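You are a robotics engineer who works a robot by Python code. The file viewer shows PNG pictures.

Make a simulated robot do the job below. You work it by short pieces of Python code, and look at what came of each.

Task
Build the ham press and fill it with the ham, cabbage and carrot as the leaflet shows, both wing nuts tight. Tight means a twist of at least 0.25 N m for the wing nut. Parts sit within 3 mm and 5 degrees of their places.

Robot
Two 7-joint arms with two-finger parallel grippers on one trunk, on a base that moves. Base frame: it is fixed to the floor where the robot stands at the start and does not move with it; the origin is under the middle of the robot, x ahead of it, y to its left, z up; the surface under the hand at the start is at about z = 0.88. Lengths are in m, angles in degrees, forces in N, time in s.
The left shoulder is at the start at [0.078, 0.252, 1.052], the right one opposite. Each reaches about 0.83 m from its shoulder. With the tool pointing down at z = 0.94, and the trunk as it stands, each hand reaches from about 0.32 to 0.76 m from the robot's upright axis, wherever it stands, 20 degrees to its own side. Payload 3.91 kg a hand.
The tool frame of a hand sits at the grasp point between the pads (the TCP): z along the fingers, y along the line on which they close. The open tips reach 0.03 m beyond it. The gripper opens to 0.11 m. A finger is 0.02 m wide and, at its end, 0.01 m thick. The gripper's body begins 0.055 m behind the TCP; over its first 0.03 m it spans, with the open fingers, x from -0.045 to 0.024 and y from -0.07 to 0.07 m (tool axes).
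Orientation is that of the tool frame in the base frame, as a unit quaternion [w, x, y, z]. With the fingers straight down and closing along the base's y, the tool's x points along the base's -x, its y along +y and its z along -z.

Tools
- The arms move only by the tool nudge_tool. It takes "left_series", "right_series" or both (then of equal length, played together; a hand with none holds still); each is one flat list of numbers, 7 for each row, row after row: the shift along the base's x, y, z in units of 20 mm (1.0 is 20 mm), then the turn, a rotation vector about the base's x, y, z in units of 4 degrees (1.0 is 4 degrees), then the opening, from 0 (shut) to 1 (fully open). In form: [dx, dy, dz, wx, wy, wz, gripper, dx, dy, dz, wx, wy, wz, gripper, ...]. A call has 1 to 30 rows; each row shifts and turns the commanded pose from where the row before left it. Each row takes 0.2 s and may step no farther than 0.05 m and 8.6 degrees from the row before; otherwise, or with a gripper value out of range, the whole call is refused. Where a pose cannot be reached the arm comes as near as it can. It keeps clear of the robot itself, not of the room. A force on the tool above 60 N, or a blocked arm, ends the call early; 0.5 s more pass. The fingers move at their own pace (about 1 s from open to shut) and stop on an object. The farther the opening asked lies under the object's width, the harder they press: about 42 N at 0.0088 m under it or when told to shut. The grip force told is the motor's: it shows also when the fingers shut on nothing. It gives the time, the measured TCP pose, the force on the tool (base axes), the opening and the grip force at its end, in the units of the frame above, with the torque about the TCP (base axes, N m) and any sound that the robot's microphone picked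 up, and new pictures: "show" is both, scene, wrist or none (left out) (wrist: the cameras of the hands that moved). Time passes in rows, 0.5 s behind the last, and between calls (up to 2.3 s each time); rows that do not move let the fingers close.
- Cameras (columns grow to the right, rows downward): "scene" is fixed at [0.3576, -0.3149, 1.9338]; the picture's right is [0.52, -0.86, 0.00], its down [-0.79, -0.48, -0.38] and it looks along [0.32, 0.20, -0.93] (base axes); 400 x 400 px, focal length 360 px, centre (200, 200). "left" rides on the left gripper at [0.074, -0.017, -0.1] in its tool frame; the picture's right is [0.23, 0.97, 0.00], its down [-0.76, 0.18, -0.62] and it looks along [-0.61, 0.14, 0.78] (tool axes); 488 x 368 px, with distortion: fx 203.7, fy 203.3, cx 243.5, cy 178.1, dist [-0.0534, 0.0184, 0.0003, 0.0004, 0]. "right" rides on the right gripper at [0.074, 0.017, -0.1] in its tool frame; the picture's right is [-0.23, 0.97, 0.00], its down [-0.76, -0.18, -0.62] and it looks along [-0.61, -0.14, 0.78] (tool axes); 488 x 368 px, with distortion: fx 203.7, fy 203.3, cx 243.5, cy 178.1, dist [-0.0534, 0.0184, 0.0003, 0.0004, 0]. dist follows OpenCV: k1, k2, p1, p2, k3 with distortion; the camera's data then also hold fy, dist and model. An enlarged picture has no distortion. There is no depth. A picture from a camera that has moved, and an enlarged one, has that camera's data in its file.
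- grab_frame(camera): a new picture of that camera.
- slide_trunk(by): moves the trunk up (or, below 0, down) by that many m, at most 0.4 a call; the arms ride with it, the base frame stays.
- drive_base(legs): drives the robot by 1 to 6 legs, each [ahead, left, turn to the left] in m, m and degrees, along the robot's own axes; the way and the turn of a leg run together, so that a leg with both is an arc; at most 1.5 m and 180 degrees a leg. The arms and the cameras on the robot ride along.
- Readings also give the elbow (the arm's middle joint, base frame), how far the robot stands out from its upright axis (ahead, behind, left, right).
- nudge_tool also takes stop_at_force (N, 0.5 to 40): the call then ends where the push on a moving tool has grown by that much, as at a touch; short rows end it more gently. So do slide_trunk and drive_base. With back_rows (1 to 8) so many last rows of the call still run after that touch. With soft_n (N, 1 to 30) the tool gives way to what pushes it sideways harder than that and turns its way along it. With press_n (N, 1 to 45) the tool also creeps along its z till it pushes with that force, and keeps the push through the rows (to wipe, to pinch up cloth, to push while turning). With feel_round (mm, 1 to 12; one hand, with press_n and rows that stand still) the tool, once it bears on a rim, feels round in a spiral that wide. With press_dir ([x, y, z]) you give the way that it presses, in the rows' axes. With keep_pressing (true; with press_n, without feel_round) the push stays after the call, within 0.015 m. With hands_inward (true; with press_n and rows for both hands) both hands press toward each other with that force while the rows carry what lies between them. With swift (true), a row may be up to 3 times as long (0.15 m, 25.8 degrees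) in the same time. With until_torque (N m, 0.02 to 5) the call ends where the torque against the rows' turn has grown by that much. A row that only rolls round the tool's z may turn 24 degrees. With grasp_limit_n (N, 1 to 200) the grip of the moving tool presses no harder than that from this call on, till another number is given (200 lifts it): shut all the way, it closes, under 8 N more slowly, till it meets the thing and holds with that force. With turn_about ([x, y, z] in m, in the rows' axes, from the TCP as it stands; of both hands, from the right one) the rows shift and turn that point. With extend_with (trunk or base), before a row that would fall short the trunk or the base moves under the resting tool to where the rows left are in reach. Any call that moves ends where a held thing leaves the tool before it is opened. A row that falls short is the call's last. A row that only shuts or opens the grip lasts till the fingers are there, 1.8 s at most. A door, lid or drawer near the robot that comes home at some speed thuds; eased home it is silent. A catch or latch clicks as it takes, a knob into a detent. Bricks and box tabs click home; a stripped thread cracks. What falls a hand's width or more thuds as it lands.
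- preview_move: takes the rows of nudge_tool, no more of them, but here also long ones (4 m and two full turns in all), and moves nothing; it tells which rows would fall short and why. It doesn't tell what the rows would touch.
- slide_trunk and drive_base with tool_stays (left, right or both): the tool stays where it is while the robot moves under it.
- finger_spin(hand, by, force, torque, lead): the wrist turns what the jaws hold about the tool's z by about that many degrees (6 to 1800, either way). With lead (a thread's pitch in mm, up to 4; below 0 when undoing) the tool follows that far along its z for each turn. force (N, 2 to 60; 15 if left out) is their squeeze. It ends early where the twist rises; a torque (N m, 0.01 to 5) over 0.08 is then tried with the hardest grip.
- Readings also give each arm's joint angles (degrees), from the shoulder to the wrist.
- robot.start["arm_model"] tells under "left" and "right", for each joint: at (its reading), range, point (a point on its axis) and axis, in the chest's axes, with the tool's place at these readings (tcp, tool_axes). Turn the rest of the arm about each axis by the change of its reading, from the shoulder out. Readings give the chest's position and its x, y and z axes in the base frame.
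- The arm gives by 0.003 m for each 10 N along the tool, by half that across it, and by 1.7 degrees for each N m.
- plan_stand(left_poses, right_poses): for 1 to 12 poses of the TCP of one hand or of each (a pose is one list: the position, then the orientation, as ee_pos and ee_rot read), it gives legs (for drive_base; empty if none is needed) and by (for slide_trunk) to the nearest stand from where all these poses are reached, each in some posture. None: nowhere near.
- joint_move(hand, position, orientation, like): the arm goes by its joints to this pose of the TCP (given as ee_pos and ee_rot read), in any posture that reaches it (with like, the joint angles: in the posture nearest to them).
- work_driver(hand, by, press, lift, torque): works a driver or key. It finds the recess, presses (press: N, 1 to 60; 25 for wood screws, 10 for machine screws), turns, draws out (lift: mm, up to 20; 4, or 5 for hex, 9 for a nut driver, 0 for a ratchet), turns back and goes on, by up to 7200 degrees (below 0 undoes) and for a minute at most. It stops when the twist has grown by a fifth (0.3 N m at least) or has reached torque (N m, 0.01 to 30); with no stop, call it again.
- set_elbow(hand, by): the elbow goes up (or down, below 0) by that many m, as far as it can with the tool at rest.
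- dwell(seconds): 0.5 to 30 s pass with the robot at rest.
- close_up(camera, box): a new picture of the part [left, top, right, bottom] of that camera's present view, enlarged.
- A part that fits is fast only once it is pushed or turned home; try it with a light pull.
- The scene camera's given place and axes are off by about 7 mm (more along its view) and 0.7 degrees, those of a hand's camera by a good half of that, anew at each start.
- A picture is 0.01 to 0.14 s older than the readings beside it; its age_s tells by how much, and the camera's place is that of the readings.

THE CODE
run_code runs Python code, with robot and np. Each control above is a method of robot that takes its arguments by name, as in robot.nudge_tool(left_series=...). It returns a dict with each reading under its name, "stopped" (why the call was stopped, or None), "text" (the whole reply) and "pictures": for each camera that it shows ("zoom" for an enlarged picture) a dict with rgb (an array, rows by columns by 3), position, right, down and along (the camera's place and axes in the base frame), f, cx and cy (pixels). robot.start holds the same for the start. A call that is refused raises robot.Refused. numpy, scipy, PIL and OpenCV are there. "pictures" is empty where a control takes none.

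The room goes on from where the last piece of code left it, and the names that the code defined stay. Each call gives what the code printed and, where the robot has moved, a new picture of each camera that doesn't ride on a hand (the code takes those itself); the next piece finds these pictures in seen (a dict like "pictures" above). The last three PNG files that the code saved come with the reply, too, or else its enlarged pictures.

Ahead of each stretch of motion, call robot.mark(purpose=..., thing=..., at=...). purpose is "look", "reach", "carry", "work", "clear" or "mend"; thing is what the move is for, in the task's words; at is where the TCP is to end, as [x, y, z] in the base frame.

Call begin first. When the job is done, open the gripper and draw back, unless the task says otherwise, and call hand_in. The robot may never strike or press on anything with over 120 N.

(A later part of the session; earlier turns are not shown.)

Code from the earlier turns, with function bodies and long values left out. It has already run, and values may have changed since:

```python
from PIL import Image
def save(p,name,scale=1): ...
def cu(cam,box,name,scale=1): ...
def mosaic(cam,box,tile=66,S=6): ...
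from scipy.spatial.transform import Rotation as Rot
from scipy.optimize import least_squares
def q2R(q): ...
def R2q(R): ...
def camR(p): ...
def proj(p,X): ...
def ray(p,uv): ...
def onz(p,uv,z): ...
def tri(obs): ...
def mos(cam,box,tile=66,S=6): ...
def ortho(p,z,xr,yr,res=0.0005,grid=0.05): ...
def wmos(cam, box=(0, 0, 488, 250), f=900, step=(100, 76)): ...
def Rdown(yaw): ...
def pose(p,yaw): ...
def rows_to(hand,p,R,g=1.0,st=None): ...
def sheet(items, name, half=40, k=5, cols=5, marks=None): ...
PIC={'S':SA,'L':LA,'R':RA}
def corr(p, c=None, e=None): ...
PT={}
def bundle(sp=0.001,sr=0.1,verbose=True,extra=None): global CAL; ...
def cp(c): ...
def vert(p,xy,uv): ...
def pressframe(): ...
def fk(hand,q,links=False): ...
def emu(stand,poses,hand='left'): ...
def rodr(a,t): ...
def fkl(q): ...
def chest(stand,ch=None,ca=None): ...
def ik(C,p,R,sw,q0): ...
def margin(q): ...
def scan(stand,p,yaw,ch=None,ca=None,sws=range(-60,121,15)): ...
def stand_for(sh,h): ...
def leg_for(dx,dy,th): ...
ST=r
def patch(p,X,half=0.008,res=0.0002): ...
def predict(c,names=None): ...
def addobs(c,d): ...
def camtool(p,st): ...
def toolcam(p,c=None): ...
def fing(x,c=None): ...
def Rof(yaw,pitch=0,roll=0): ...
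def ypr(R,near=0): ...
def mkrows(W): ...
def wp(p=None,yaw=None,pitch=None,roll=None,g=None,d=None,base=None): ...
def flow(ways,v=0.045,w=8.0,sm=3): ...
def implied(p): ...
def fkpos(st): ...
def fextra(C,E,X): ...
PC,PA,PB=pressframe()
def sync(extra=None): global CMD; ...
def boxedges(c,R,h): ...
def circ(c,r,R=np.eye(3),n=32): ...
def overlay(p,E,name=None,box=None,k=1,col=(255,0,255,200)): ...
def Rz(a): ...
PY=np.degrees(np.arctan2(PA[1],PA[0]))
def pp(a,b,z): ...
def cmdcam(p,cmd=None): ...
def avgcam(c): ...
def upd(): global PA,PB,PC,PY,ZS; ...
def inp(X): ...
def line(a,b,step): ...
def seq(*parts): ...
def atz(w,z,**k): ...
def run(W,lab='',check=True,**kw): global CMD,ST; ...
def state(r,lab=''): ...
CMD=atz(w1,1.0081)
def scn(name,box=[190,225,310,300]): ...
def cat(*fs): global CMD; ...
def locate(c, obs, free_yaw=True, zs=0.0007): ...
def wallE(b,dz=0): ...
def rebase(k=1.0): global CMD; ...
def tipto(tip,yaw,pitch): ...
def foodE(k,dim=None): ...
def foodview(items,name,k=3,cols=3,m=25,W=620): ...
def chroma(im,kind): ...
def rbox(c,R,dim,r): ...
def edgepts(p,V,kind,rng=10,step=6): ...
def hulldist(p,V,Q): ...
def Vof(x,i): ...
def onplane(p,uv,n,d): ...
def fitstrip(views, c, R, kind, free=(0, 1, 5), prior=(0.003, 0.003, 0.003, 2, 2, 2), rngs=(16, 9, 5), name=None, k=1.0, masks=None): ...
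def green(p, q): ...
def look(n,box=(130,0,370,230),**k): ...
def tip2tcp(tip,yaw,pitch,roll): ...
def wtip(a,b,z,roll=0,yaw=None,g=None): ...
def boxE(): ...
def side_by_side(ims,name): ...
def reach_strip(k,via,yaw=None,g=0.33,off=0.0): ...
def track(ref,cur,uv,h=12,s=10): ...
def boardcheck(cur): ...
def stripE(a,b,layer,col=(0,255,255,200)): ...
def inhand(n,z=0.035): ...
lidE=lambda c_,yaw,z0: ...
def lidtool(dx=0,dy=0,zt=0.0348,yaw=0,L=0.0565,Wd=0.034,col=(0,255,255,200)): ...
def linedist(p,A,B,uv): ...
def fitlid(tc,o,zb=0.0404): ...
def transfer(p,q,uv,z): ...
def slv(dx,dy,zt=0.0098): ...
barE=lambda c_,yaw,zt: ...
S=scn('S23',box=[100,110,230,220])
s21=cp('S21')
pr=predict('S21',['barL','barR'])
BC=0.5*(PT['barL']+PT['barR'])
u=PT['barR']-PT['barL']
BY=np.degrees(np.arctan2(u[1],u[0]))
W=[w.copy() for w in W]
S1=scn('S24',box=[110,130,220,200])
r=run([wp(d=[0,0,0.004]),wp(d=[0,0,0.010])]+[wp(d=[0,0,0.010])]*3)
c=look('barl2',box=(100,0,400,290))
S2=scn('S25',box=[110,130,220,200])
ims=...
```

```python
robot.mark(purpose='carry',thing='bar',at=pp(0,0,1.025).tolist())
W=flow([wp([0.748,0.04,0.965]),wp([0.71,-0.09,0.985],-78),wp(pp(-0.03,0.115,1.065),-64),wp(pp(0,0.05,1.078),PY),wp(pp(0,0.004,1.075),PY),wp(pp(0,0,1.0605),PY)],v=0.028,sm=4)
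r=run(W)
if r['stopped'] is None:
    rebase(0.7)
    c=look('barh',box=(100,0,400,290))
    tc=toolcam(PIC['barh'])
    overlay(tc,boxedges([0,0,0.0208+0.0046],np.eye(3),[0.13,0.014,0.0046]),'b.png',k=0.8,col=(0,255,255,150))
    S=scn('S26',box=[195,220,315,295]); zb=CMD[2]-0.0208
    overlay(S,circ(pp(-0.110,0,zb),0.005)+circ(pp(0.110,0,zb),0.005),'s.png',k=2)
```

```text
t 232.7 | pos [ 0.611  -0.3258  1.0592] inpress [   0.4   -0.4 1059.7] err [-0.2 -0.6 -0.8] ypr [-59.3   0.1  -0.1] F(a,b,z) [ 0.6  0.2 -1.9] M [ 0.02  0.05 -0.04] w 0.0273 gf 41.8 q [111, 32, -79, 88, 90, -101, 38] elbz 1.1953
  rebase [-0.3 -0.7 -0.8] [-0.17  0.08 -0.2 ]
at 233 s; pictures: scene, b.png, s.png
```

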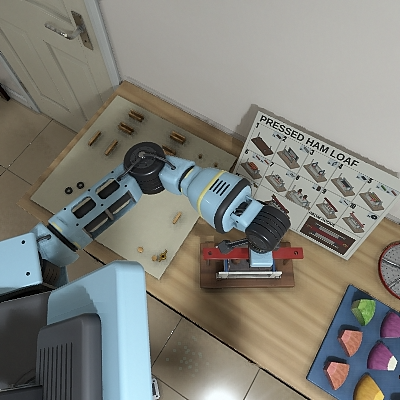

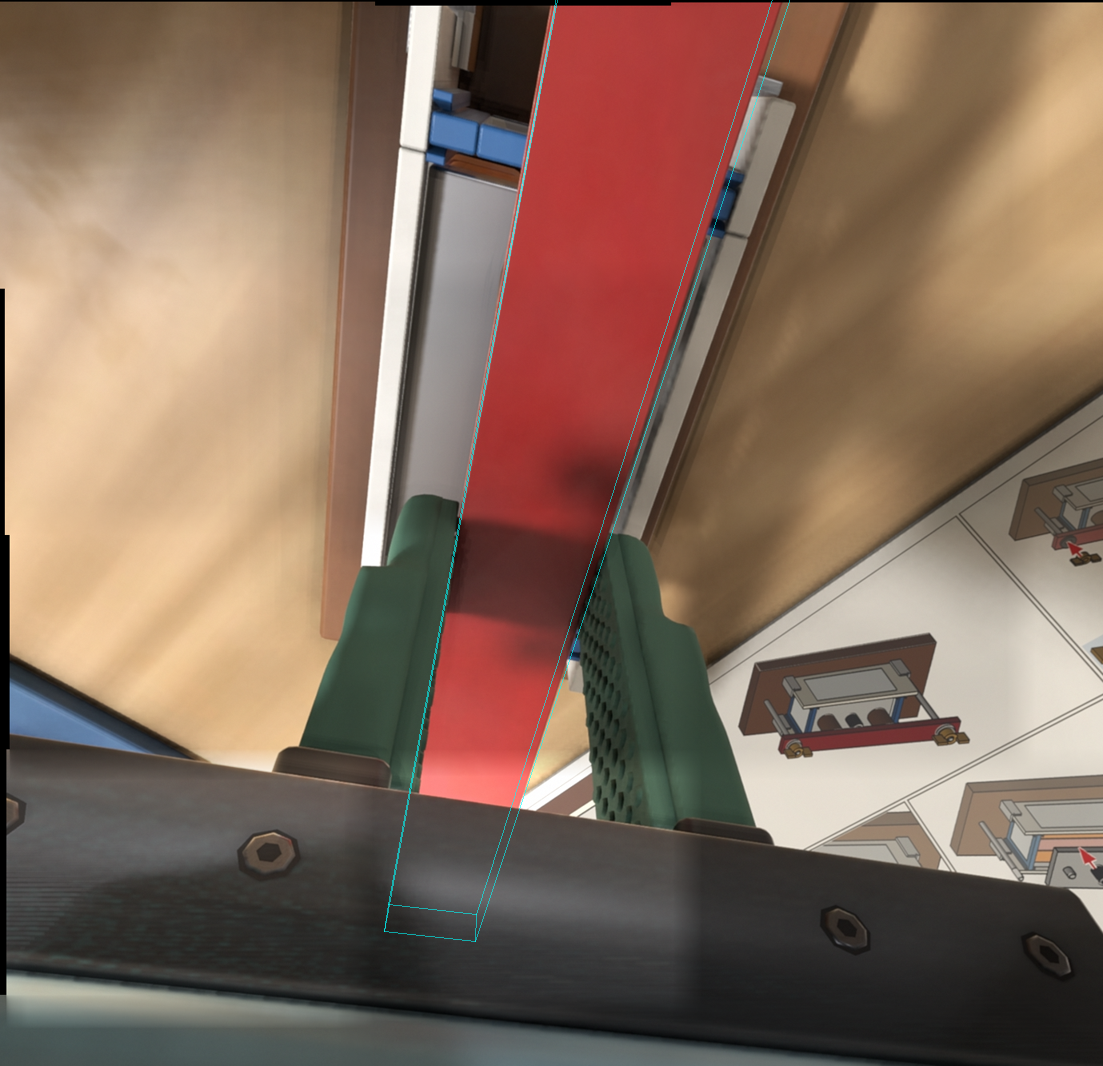

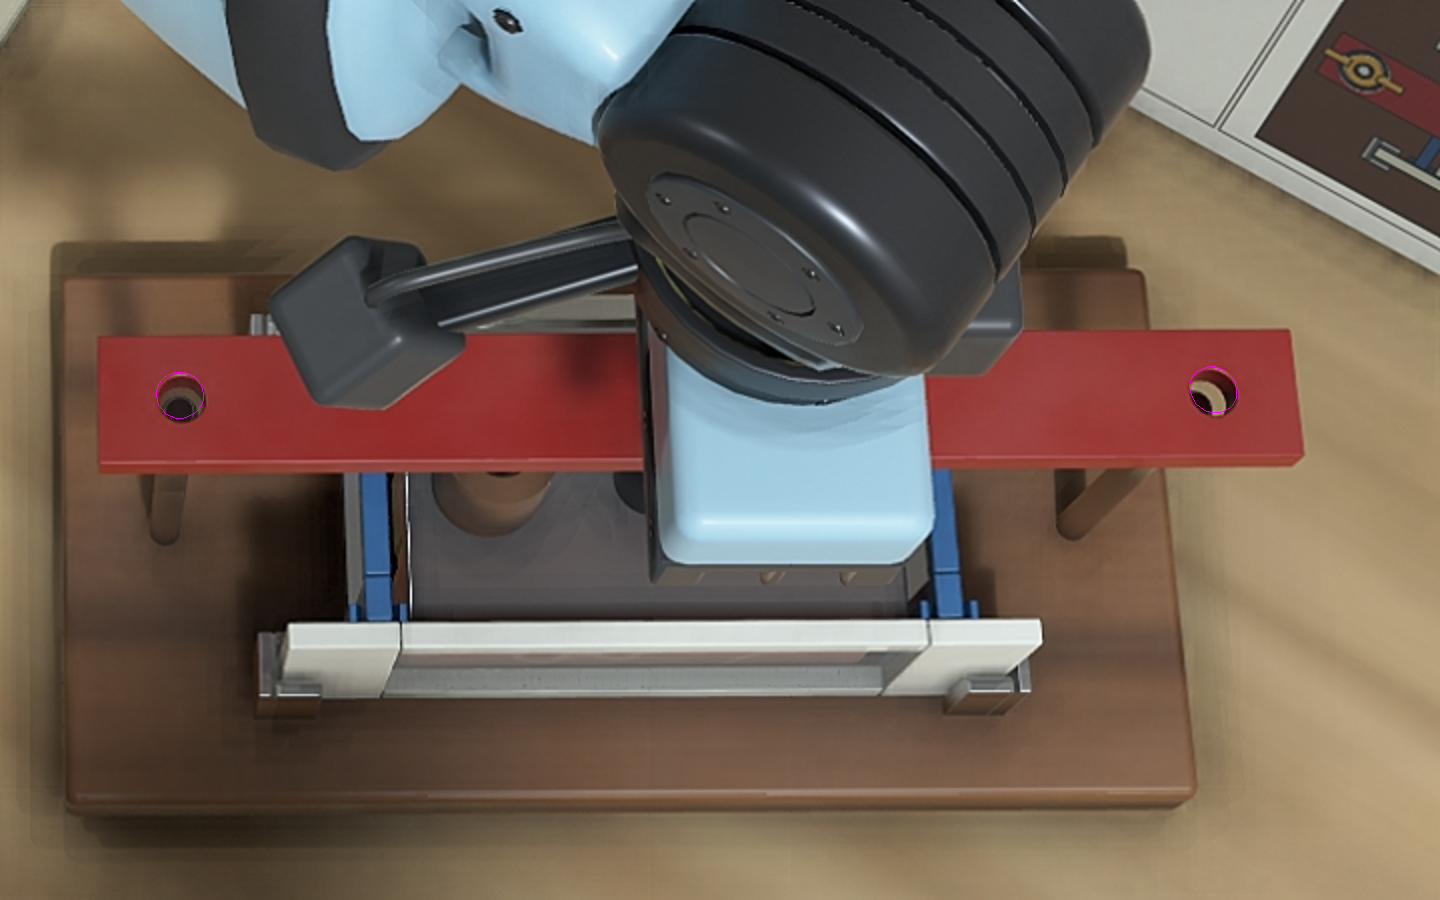

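```python
print(inp(CMD[:3]))
W=[wp(pp(0.0001,-0.0002,z),PY) for z in (1.058,1.056,1.054,1.052,1.049,1.045,1.040,1.035,1.031,1.028,1.0265,1.025,1.0235,1.022)]
r=run(W,stop_at_force=4); print(r['stopped'])
S=scn('S27',box=[195,220,315,295]); zb=CMD[2]-0.0208
overlay(S,circ(pp(-0.110,0,zb),0.005)+circ(pp(0.110,0,zb),0.005),'s.png',k=2)
```

```text
[   0.3   -0.4 1060. ]
 t 235.9 | pos [ 0.6106 -0.3243  1.0264] inpress [  -1.     0.2 1026.4] err [-0.2  1.1  0. ] ypr [-59.3   0.   -0. ] F(a,b,z) [-0.   0.4 -1.9] M [-0.   -0.02 -0.02] w 0.0273 gf 41.6 q [110, 32, -82, 89, 88, -97, 38] elbz 1.1772
   STOP stopped in row 14 (left hand): the force on the tool changed by as much as was asked; the commanded pose now lies on the row's line, as far along as the tool got
stopped in row 14 (left hand): the force on the tool changed by as much as was asked; the commanded pose now lies on the row's line, as far along as the tool got
at 236 s; pictures: scene, s.png
```

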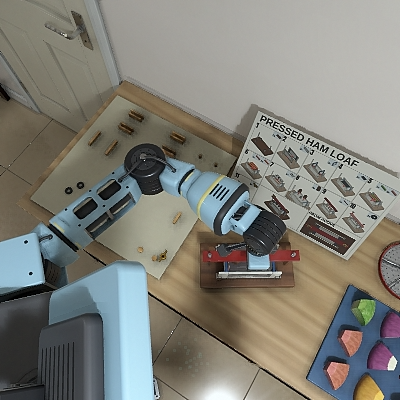

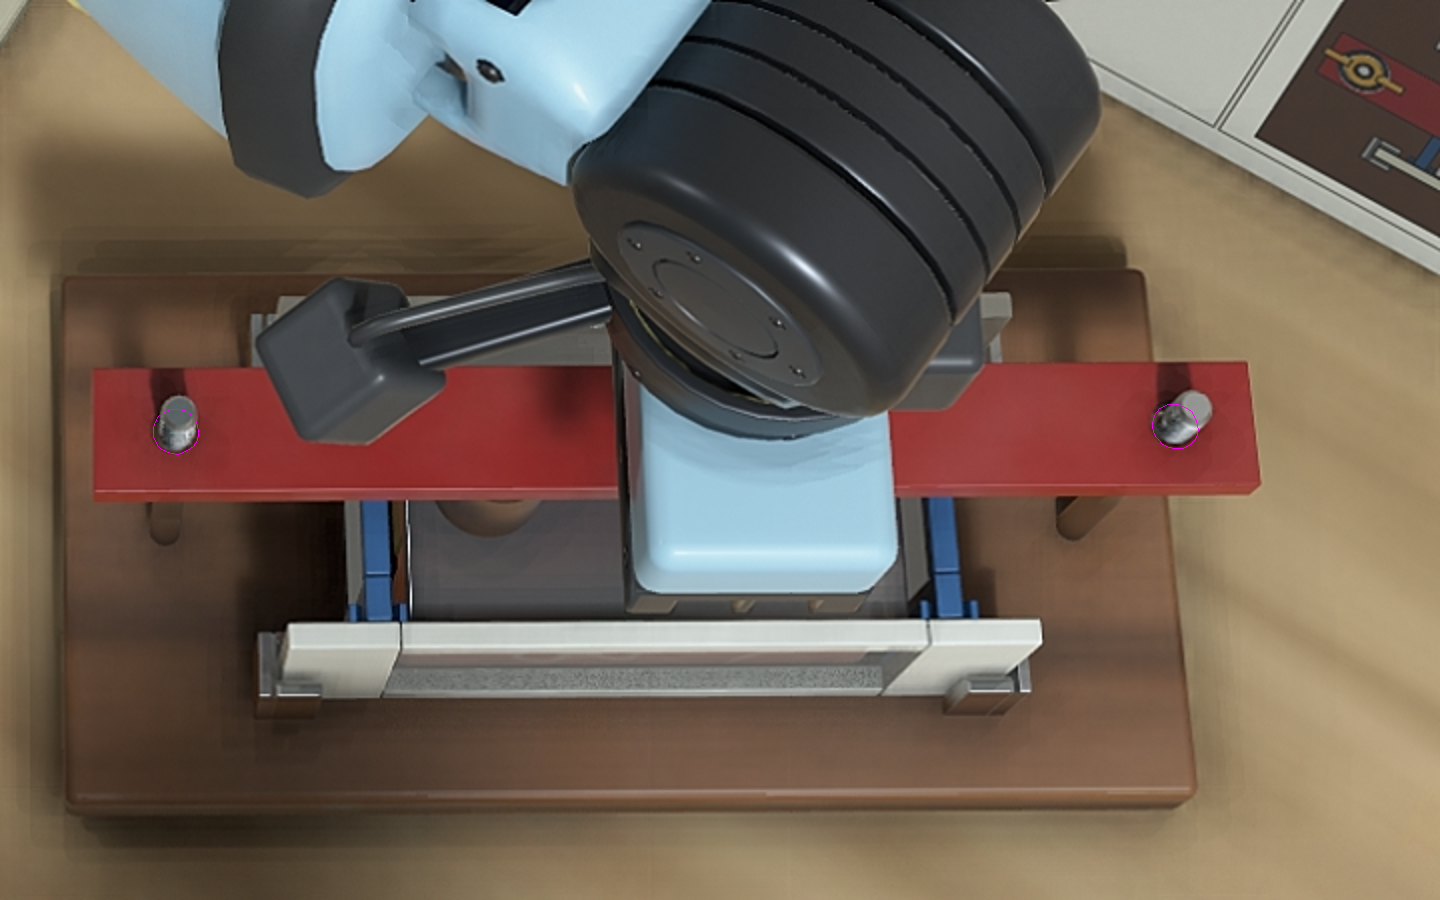

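```python
AM=robot.start['arm_model']['left']; Q0=np.array(AM['at']); RNG=np.array(AM['range']); AP=np.array(AM['point']); AX=np.array(AM['axis'])
print([k for k in ST.keys()])
def fk(q):
    R=np.eye(3); t=np.zeros(3); pts=[]
    for i in range(7):
        pts.append(R@AP[i]+t)
        Ri=Rot.from_rotvec(AX[i]/np.linalg.norm(AX[i])*np.radians(q[i]-Q0[i])).as_matrix()
        t=R@(AP[i]-Ri@AP[i])+t; R=R@Ri
    return R@np.array(AM['tcp'])+t, R@np.array(AM['tool_axes']).T, pts
q=np.array(ST['left_joint angles']); Cp=np.array(ST['chest position']); CR=np.array(ST['chest axes']).T
p,R,pts=fk(q); print(Cp+CR@p, ST['left_ee_pos'], ypr(CR@R,PY))
```

```text
['stopped', 'text', 'clock', 'left_ee_pos', 'left_ee_rot', 'left_wrist_force', 'left_moment', 'left_gripper_width', 'left_grasp_force', 'left_joint angles', 'left_elbow', 'right_ee_pos', 'right_ee_rot', 'right_wrist_force', 'right_moment', 'right_gripper_width', 'right_grasp_force', 'right_joint angles', 'right_elbow', "left joints allow a turn about the tool's z of", 'trunk travel left (down, up)', 'robot x, y, heading', 'stands out', 'chest position', 'chest axes', 'stopped in row 14 (left hand)', 'pictures']
[ 0.6116 -0.324   1.0263] [0.6106, -0.3243, 1.0264] [-59.4002   0.0109  -0.0535]
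at 236 s; pictures: none, as the robot has not moved
```

```python
B0=np.array(ST['robot x, y, heading'])
def chest_for(dx,dy,th):
    # dx,dy in base frame, th turn
    b=np.r_[B0[:2],0]; Rt=Rz(th); return b+[dx,dy,0]+Rt@(Cp-b), Rt@CR
def ik(cp_,cr,p,yaw,q0,elb=1.18):
    Rt=Rof(yaw,0,0)
    def f(x):
        pp_,R,pts=fk(x); e=Rot.from_matrix(cr@R@Rt.T).as_rotvec()
        return np.r_[(cp_+cr@pp_-p)*1000,e*300,((cp_+cr@pts[3])[2]-elb)*30]
    s=least_squares(f,q0,x_scale=10); return s.x,np.abs(s.fun[:6]).max()
T={'w2':(np.r_[PT['wash2'][:2],0.92],-31),'w1':(np.r_[PT['wash1'][:2],0.92],-31),'nL':(np.r_[PT['nutL'][:2],0.922],45),'nLup':(np.r_[PT['nutL'][:2],1.0],45),'nR':(np.r_[PT['nutR'][:2],0.922],0),'r1':(pp(-0.11,0,1.05),PY),'r2':(pp(0.11,0,1.05),PY)}
for st in [(0,0,0),(-0.04,-0.045,0),(-0.04,-0.045,10),(-0.05,-0.05,12),(-0.06,-0.03,8),(-0.03,-0.06,12),(-0.07,0,0)]:
    cp_,cr=chest_for(*st); print(st)
    for n,(p,y) in T.items():
        x,e=ik(cp_,cr,p,y,[105,90 if p[1]>-0.2 else 35,-90,100,90,-85,30]); print('   ',n,np.round(x).astype(int).tolist(),round(e,2))
```

```text
(0, 0, 0)
    w2 [111, 135, -104, 128, 81, -78, 4] 0.0
    w1 [111, 143, -105, 131, 80, -78, -1] 0.0
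    nL [110, 142, -109, 149, 73, -79, 95] 0.0
    nLup [113, 144, -88, 151, 91, -92, 93] 0.0
    nR [-66, 113, 71, 140, 77, -78, 116] 0.0
    r1 [109, 46, -77, 115, 93, -101, 52] 0.0
    r2 [109, 10, -70, 48, 75, -103, 17] 0.0
(-0.04, -0.045, 0)
    w2 [111, 132, -103, 115, 85, -77, -6] 0.0
    w1 [111, 139, -103, 118, 84, -77, -10] 0.0
    nL [111, 141, -106, 138, 78, -78, 84] 0.0
    nLup [113, 143, -89, 139, 91, -92, 83] 0.0
    nR [-64, 102, 69, 138, 78, -78, 102] 0.0
    r1 [109, 55, -76, 116, 94, -101, 43] 0.0
    r2 [109, 18, -72, 52, 77, -103, 14] 0.0
(-0.04, -0.045, 10)
    w2 [110, 115, -102, 114, 85, -77, 0] 0.0
    w1 [110, 122, -103, 118, 84, -77, -3] 0.0
    nL [110, 122, -105, 136, 79, -78, 92] 0.0
    nLup [113, 123, -89, 138, 91, -92, 91] 0.0
    nR [-67, 118, 74, 130, 81, -78, 100] 0.0
    r1 [110, 40, -78, 106, 91, -101, 38] 0.0
    r2 [114, -11, -62, 11, 63, -97, -7] 1.89
(-0.05, -0.05, 12)
    w2 [110, 110, -102, 111, 86, -77, -1] 0.0
    w1 [110, 117, -102, 115, 85, -77, -3] 0.0
    nL [110, 117, -104, 133, 80, -78, 92] 0.0
    nLup [113, 118, -90, 135, 91, -92, 91] 0.0
    nR [293, 120, -286, 127, 82, -78, 97] 0.0
    r1 [110, 38, -78, 102, 91, -101, 35] 0.0
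    r2 [114, -12, -61, 11, 62, -96, -8] 8.11
(-0.06, -0.03, 8)
    w2 [110, 114, -102, 112, 85, -77, 1] 0.0
    w1 [110, 121, -103, 116, 84, -77, -2] 0.0
    nL [110, 120, -104, 134, 79, -78, 94] 0.0
    nLup [113, 122, -89, 136, 91, -92, 93] 0.0
    nR [293, 117, -286, 126, 82, -78, 98] 0.0
    r1 [109, 41, -78, 102, 91, -101, 35] 0.0
    r2 [114, -9, -56, 11, 57, -96, -8] 9.92
(-0.03, -0.06, 12)
    w2 [110, 114, -102, 113, 85, -77, -2] 0.0
    w1 [110, 121, -103, 117, 84, -77, -5] 0.0
    nL [110, 121, -105, 136, 79, -78, 90] 0.0
    nLup [113, 123, -89, 137, 91, -92, 89] 0.0
    nR [-67, 118, 73, 131, 80, -78, 99] 0.0
    r1 [110, 40, -78, 108, 92, -101, 38] 0.0
    r2 [107, -10, -36, 25, 37, -106, -5] 0.0
(-0.07, 0, 0)
    w2 [111, 124, -103, 115, 85, -77, 2] 0.0
    w1 [111, 131, -103, 119, 84, -77, -1] 0.0
    nL [110, 130, -105, 137, 78, -78, 95] 0.0
    nLup [113, 132, -89, 139, 91, -92, 94] 0.0
    nR [-66, 110, 73, 129, 81, -78, 101] 0.0
    r1 [109, 48, -77, 104, 91, -101, 38] 0.0
    r2 [114, -2, -62, 11, 63, -97, -6] 6.24
at 236 s; pictures: none, as the robot has not moved
```

```python
for st in [(-0.04,-0.055,3),(-0.045,-0.06,3)]:
    cp_,cr=chest_for(*st); print(st)
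    for n,(p,y) in T.items():
        if n=='nR': continue
        x,e=ik(cp_,cr,p,y,[105,90 if p[1]>-0.2 else 35,-90,100,90,-85,30]); print('   ',n,np.round(x).astype(int).tolist(),round(e,2))
robot.mark(purpose='clear',thing='bar',at=pp(0,0,1.075).tolist())
r=run([wp(d=[0,0,-0.0005],g=0.33)])
r=run([wp(d=[0,0,0.008])]+flow([wp(d=[0,0,0.052],g=0.33)],v=0.025,sm=2))
d=Rz(-B0[2])@np.array([-0.042,-0.056,0]); leg=leg_for(d[0],d[1],3); print(leg)
robot.mark(purpose='reach',thing='washer',at=[PT['wash2'][0],PT['wash2'][1],0.9205])
r=robot.drive_base(legs=[leg]); ST=r; print(r['stopped'],r['robot x, y, heading'],r['left_ee_pos'],r['right_ee_pos'])
CMD=np.r_[0.5*(np.array(r['left_ee_pos'])+fkpos(r)),ypr(q2R(r['left_ee_rot']),CMD[3]),CMD[6]]; print(CMD)
c=look('aftd',box=(60,0,420,300)); save(c,'b.png',0.6)
```

```text
(-0.04, -0.055, 3)
    w2 [111, 128, -103, 114, 85, -77, -6] 0.0
    w1 [111, 134, -103, 117, 84, -77, -10] 0.0
    nL [110, 137, -105, 136, 79, -78, 84] 0.0
    nLup [113, 138, -89, 138, 91, -92, 83] 0.0
    r1 [109, 52, -77, 114, 93, -101, 41] 0.0
    r2 [109, 14, -70, 49, 75, -103, 12] 0.0
(-0.045, -0.06, 3)
    w2 [111, 127, -103, 112, 85, -77, -7] 0.0
    w1 [111, 134, -103, 115, 85, -77, -11] 0.0
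    nL [110, 136, -105, 135, 79, -78, 83] 0.0
    nLup [113, 138, -89, 137, 91, -92, 82] 0.0
    r1 [109, 53, -77, 114, 93, -101, 40] 0.0
    r2 [109, 15, -70, 49, 75, -103, 11] 0.0
 t 236.6 | pos [ 0.6105 -0.3252  1.0252] inpress [  -0.6   -0.1 1025. ] err [-0.3  0.6 -0.9] ypr [-59.3   0.   -0. ] F(a,b,z) [ 1.  -0.   0.4] M [-0.02  0.   -0.02] w 0.0363 gf 0.0 q [110, 32, -82, 89, 88, -97, 38] elbz 1.1804
 t 237.9 | pos [ 0.6124 -0.3257  1.0796] inpress [   0.9    1.  1078.9] err [ 1.5 -0.1  1. ] ypr [-59.4   0.   -0. ] F(a,b,z) [-0.3 -0.3  0.3] M [-0.01 -0.01 -0.03] w 0.0363 gf 0.0 q [114, 31, -79, 87, 91, -102, 38] elbz 1.204
[0.003456611309379469, -0.06992261051151248, 3.0]
None [0.0495, -0.1471, -38.5] [0.5828, -0.3512, 1.0782] [0.2433, -0.5348, 1.2102]
[  0.5828  -0.3518   1.0781 -56.2056   0.      -0.       0.33  ]
at 239 s; pictures: scene, b.png
```

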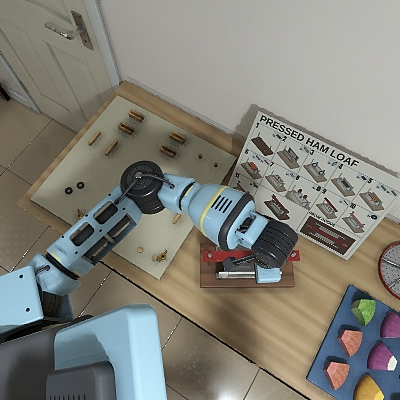

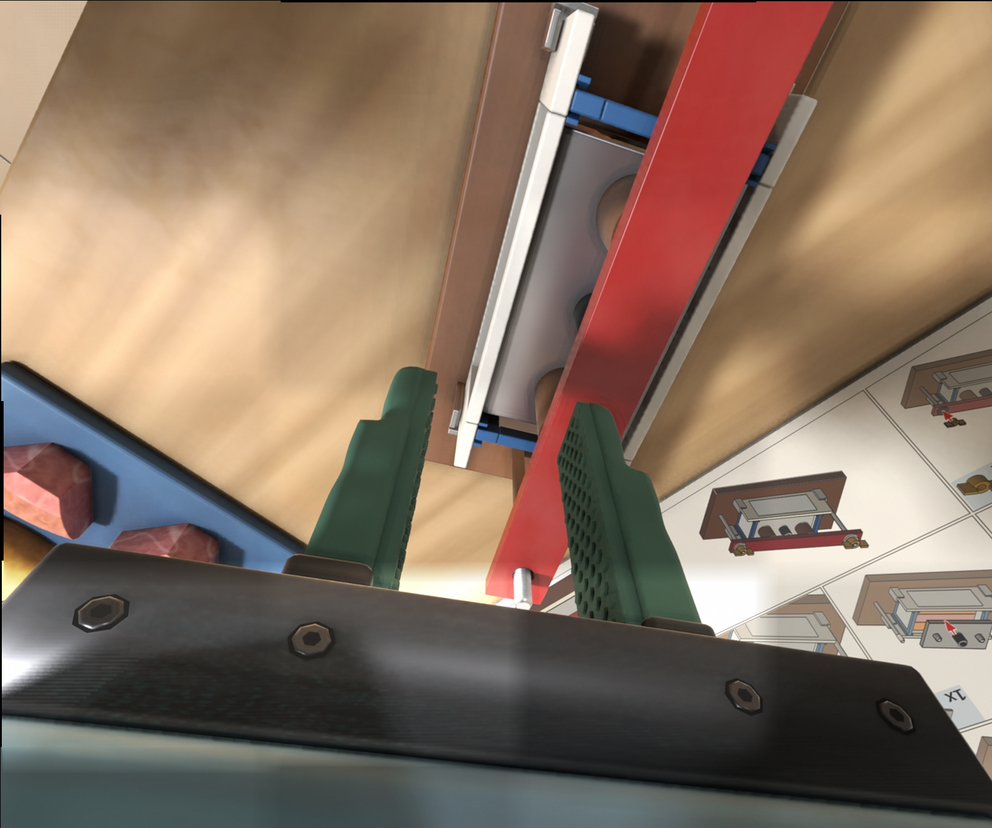

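```python
pr=predict('aftd',['r1a','r1b','r2a','r2b','r2c','r2d','rod2t']); print(pr)
sheet([(c,uv,n) for n,uv in pr.items()],'a.png',half=30,k=5,cols=4)
S=scn('S28',box=[45,165,125,240]); pr=predict('S28',['wash1','wash2','nutL']); print(pr)
overlay(S,circ(PT['wash1'],0.012)+circ(PT['wash2'],0.012)+circ(PT['nutL'],0.009),'s.png',k=2.5)
```

```text
{'r1a': array([1290.8094,  238.7503]), 'r1b': array([1258.9511,  302.3316]), 'r2a': array([980.2091, 127.5514]), 'r2b': array([958.4019, 198.452 ]), 'r2c': array([808.8967, 706.3432]), 'r2d': array([799.0961, 739.5343]), 'rod2t': array([ 875.8192, 1011.3943])}
{'wash1': array([140.9722, 153.0956]), 'wash2': array([211.3713, 120.5783]), 'nutL': array([205.43  , 303.5294])}
at 239 s; pictures: a.png, s.png
```

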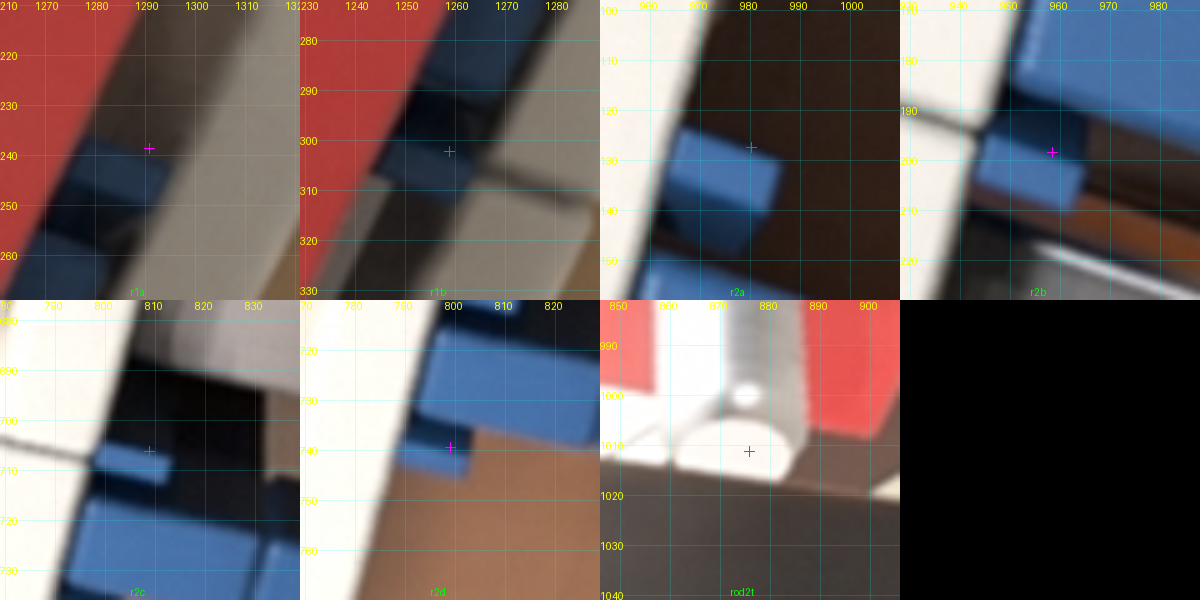

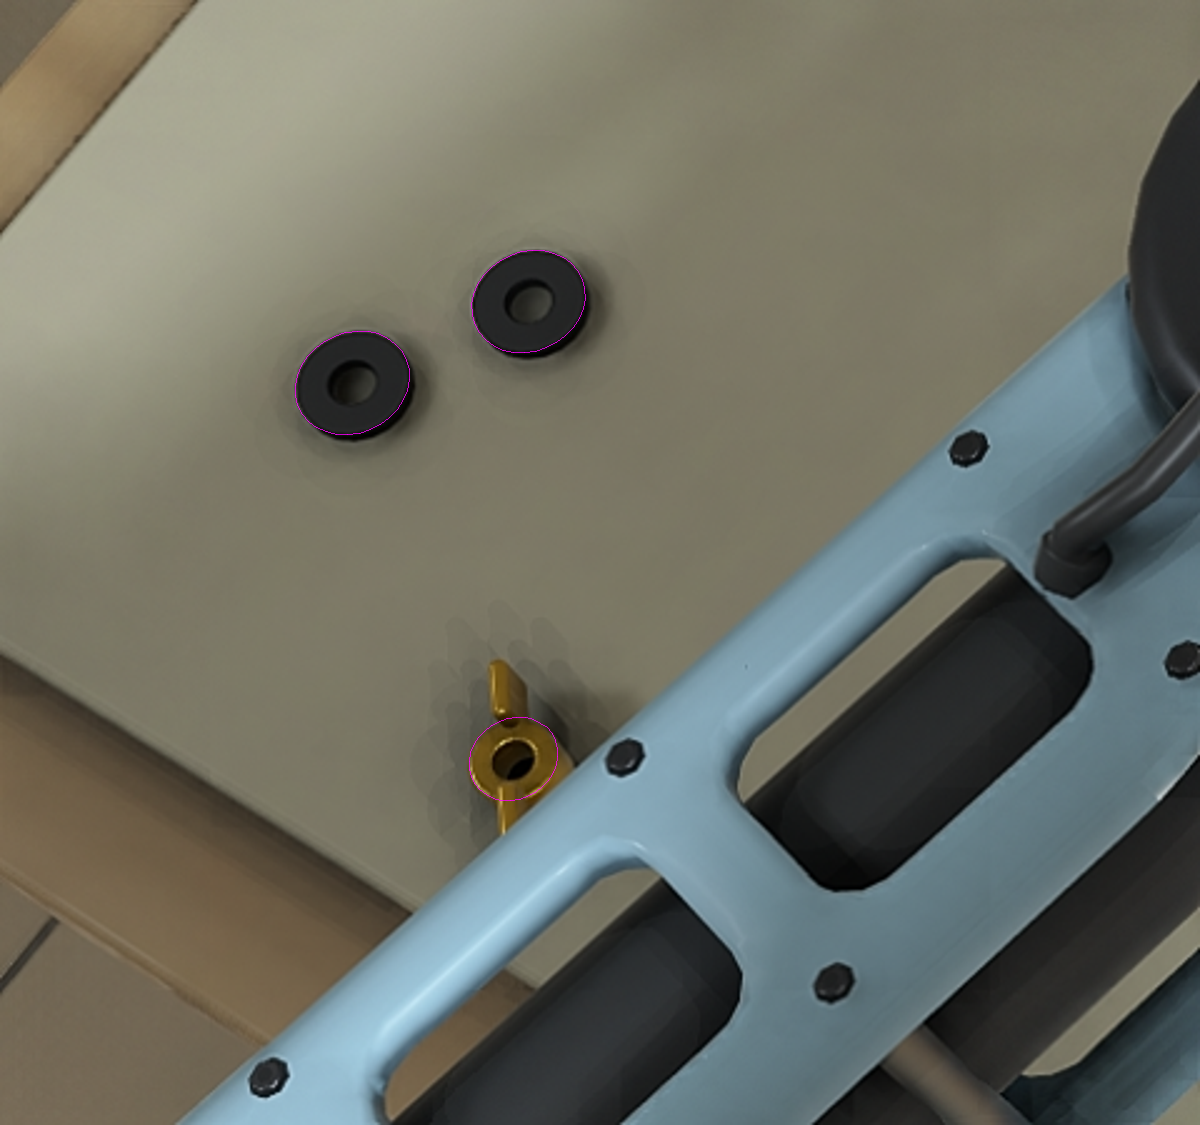

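```python
m=locate('aftd',{'r1a':(1285,244),'r1b':(1254,306.5),'r2a':(974.5,132),'r2b':(954,202.5),'r2c':(805.7,708.7),'r2d':(796,742)}); print(inp(CMD[:3]))
CMD[:3]=0.7*m[:3]+0.3*CMD[:3]
w2=PT['wash2']
W=flow([wp([0.625,-0.2,1.078],-50),wp([0.61,0.08,1.04],-38),wp([w2[0]+0.003,w2[1]-0.015,0.99],-31),wp([w2[0],w2[1],0.965],-31),wp([w2[0],w2[1],0.935],-31)])
r=run(W); rebase(0.8)
c=look('w2a',box=(120,0,380,290))
overlay(c,circ(PT['wash1'],0.012)+circ(w2,0.012)+circ(w2,0.005)+circ(PT['wash1'],0.005),'b.png',k=0.9)
```

```text
located [   7.6  -37.8 1078.5] [ 2.92 -0.05 -0.04] res [ 0.3 -0.8 -0.3  0.   0.7  0.4 -0.4  0.4 -0.2  0.  -0.2 -0.2]
[   8.2  -38.2 1078.1]
 t 243.0 | pos [0.5659 0.2478 0.9347] inpress [-514.8  255.2  935.1] err [-1.8 -2.9  0.1] ypr [-31.2   0.   -0.1] F(a,b,z) [ 0.5  0.1 -0.8] M [-0.    0.01 -0.03] w 0.0363 gf 0.0 q [107, 127, -99, 115, 87, -77, -6] elbz 1.1988
  rebase [-1.6 -3.2  0.2] [-0.15  0.08 -0.28]
at 243 s; pictures: scene, b.png
```

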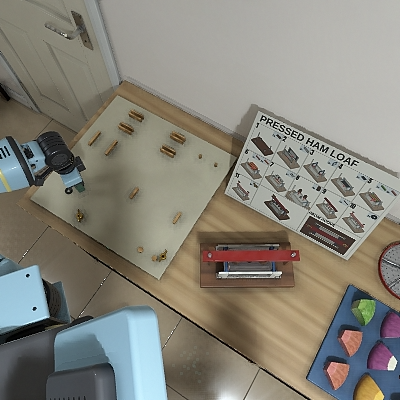

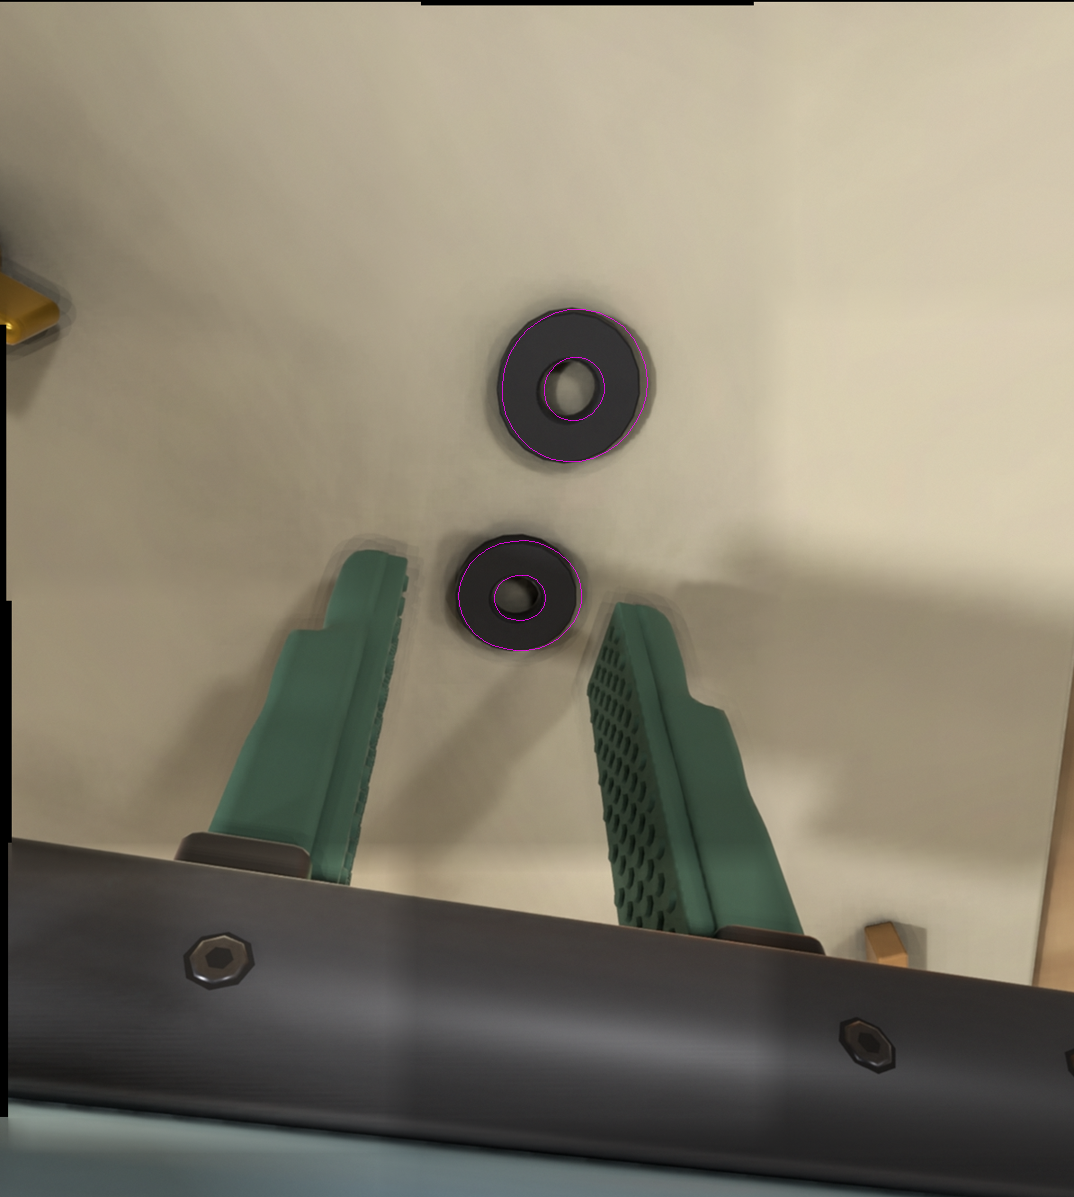

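```python
m=locate('w2a',{'wash2':(573.5,663.5),'wash1':(632,431.5)}); print(m[:3]-CMD[:3])
CMD[:3]=0.8*m[:3]+0.2*CMD[:3]
cn=look('nLv',box=(20,20,160,140)); save(cn,'a.png',1.3)
S=scn('S29',box=[190,225,310,300]); 
overlay(S,circ(pp(-0.110,0,1.024),0.003)+circ(pp(0.110,0,1.024),0.003)+barE(PC,PY,1.0047),'s.png',k=2)
r=run([wp([w2[0],w2[1],z],g=0.27) for z in (0.930,0.925,0.9225,0.9215,0.9207,0.920,0.9193,0.9186,0.918)],stop_at_force=2.5); print(r['stopped'])
r=run([wp(g=0)],grasp_limit_n=25)
c=look('w2g',box=(180,90,310,200)); tc=toolcam(PIC['w2g'])
overlay(tc,circ([0,0,0.027],0.012)+circ([0,0,0.027],0.005),'b.png',k=1.5,col=(0,255,255,150))
```

```text
located [-514.9  256.3  935.5] [27.98  0.04 -0.14] res [-0.4  0.   0.4 -0. ]
[0.0004 0.0003 0.0003]
 t 245.3 | pos [0.5665 0.2521 0.9199] inpress [-517.6  257.9  920.2] err [-0.9  1.   0. ] ypr [-31.2   0.   -0.1] F(a,b,z) [0.3 0.7 0.6] M [0.03 0.02 0.  ] w 0.0294 gf 0.0 q [107, 127, -102, 113, 86, -75, -6] elbz 1.1939
   STOP stopped in row 9 (left hand): the force on the tool changed by as much as was asked; the commanded pose now lies on the row's line, as far along as the tool got
stopped in row 9 (left hand): the force on the tool changed by as much as was asked; the commanded pose now lies on the row's line, as far along as the tool got
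 t 246.1 | pos [0.5665 0.252  0.9199] inpress [-517.6  257.9  920.2] err [-0.9  0.9  0. ] ypr [-31.2   0.1  -0.3] F(a,b,z) [ 0.1 -0.1  0.1] M [-0.01  0.02  0.02] w 0.0221 gf 24.4 q [107, 127, -102, 113, 86, -75, -6] elbz 1.1939
at 246 s; pictures: scene, a.png, s.png, b.png
```

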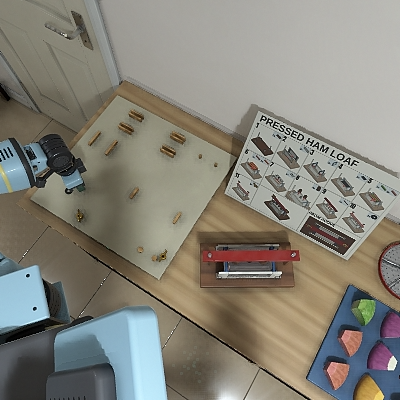

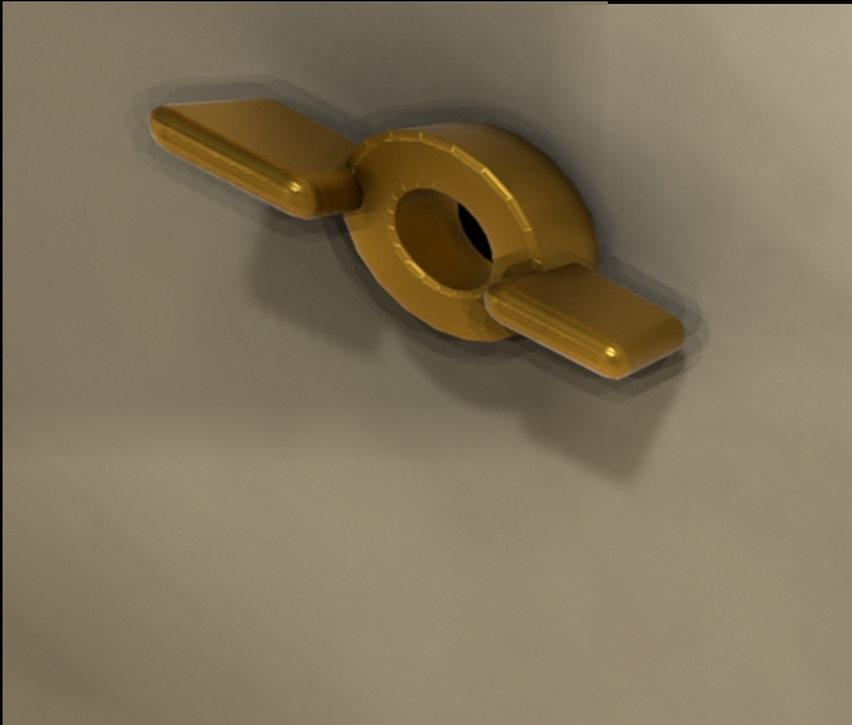

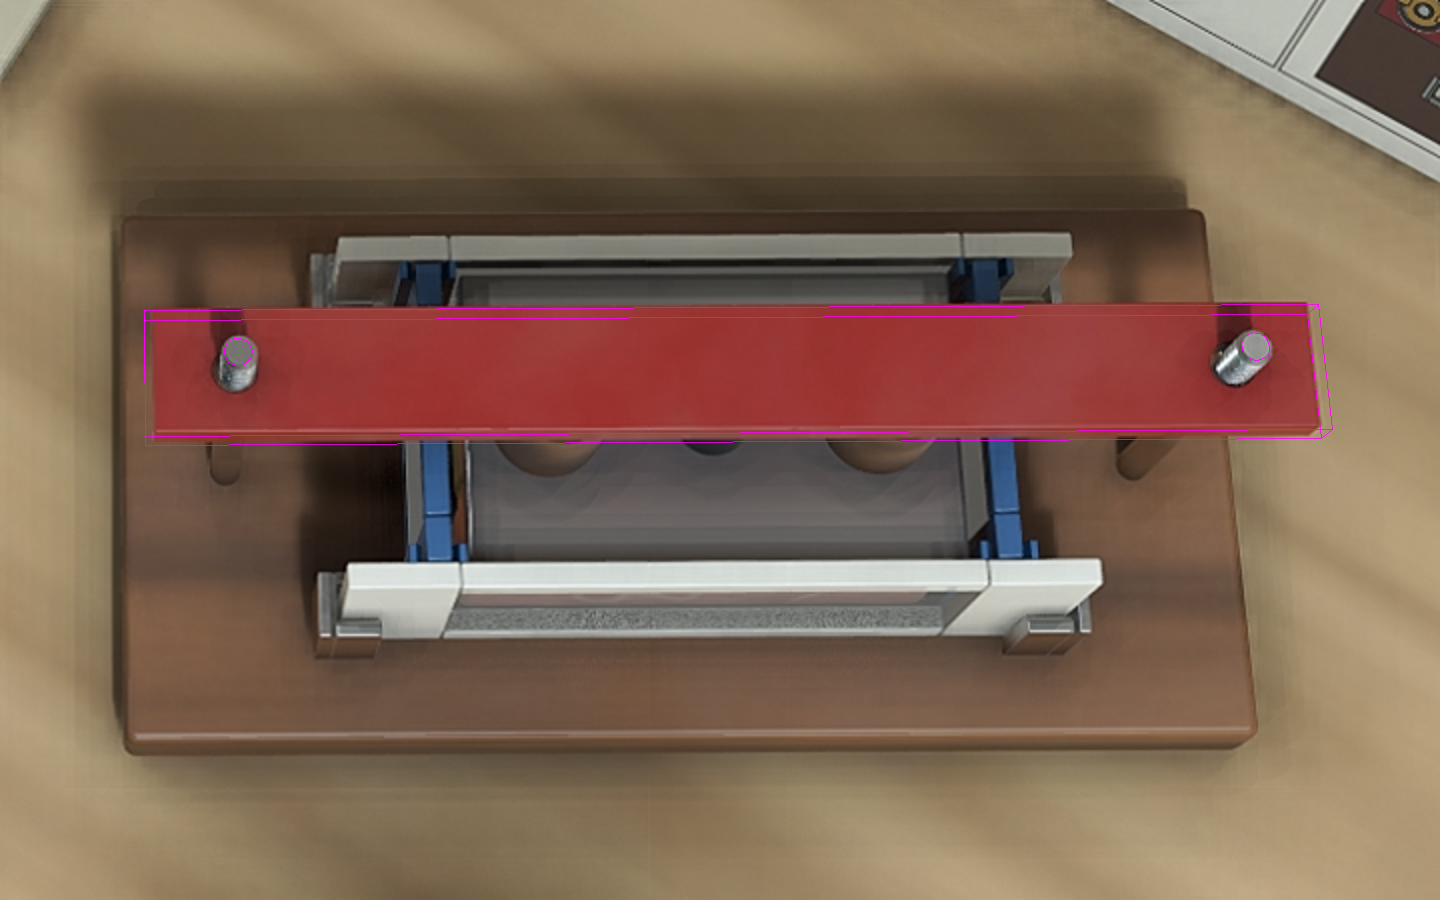

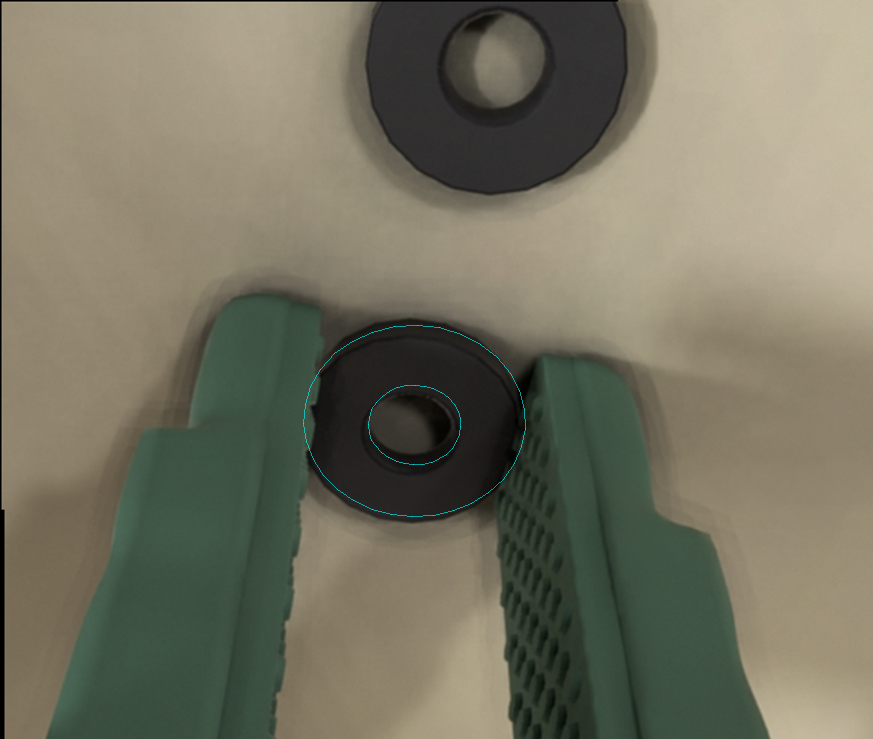

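```python
robot.mark(purpose='carry',thing='washer',at=pp(0.110,0,1.036).tolist())
W=[wp(d=[0,0,0.006])]+flow([wp(d=[0,0,0.04]),wp([0.585,0.20,0.98],-34),wp([0.68,-0.15,1.02],-50),wp(pp(0.09,0.06,1.08),PY),wp(pp(0.110,0.002,1.082),PY),wp(pp(0.110,0,1.074),PY)],v=0.04)
r=run(W); rebase(0.7)
c=look('w2h',box=(150,20,350,230)); tc=toolcam(PIC['w2h'])
overlay(tc,circ([0,0,0.026],0.012)+circ([0,0,0.026],0.005),'b.png',k=1.2,col=(0,255,255,150))
PT['rod1t']=pp(-0.1101,-0.0001,1.024); PT['rod2t']=pp(0.1101,-0.0001,1.024)
pr=predict('w2h',['r1c','r1d','r2c','r2d','rod2t']); print(pr)
sheet([(c,uv,n) for n,uv in pr.items()],'a.png',half=35,k=5,cols=3)
```

```text
t 251.1 | pos [ 0.6655 -0.4193  1.0751] inpress [ 108.4   -1.3 1075. ] err [-1.9  0.7  1. ] ypr [-59.2  -0.2  -0.3] F(a,b,z) [-0.3 -0.5 -0.2] M [-0.03  0.02  0.01] w 0.0221 gf 25.0 q [116, 15, -83, 48, 88, -99, 12] elbz 1.2188
  rebase [-1.5  0.4  1.2] [-0.01 -0.28 -0.22]
{'r1c': array([633.7943, 231.2193]), 'r1d': array([614.6506, 289.5396]), 'r2c': array([316.0199, 147.6898]), 'r2d': array([308.0524, 211.1263]), 'rod2t': array([421.8258, 548.9187])}
at 251 s; pictures: scene, b.png, a.png
```

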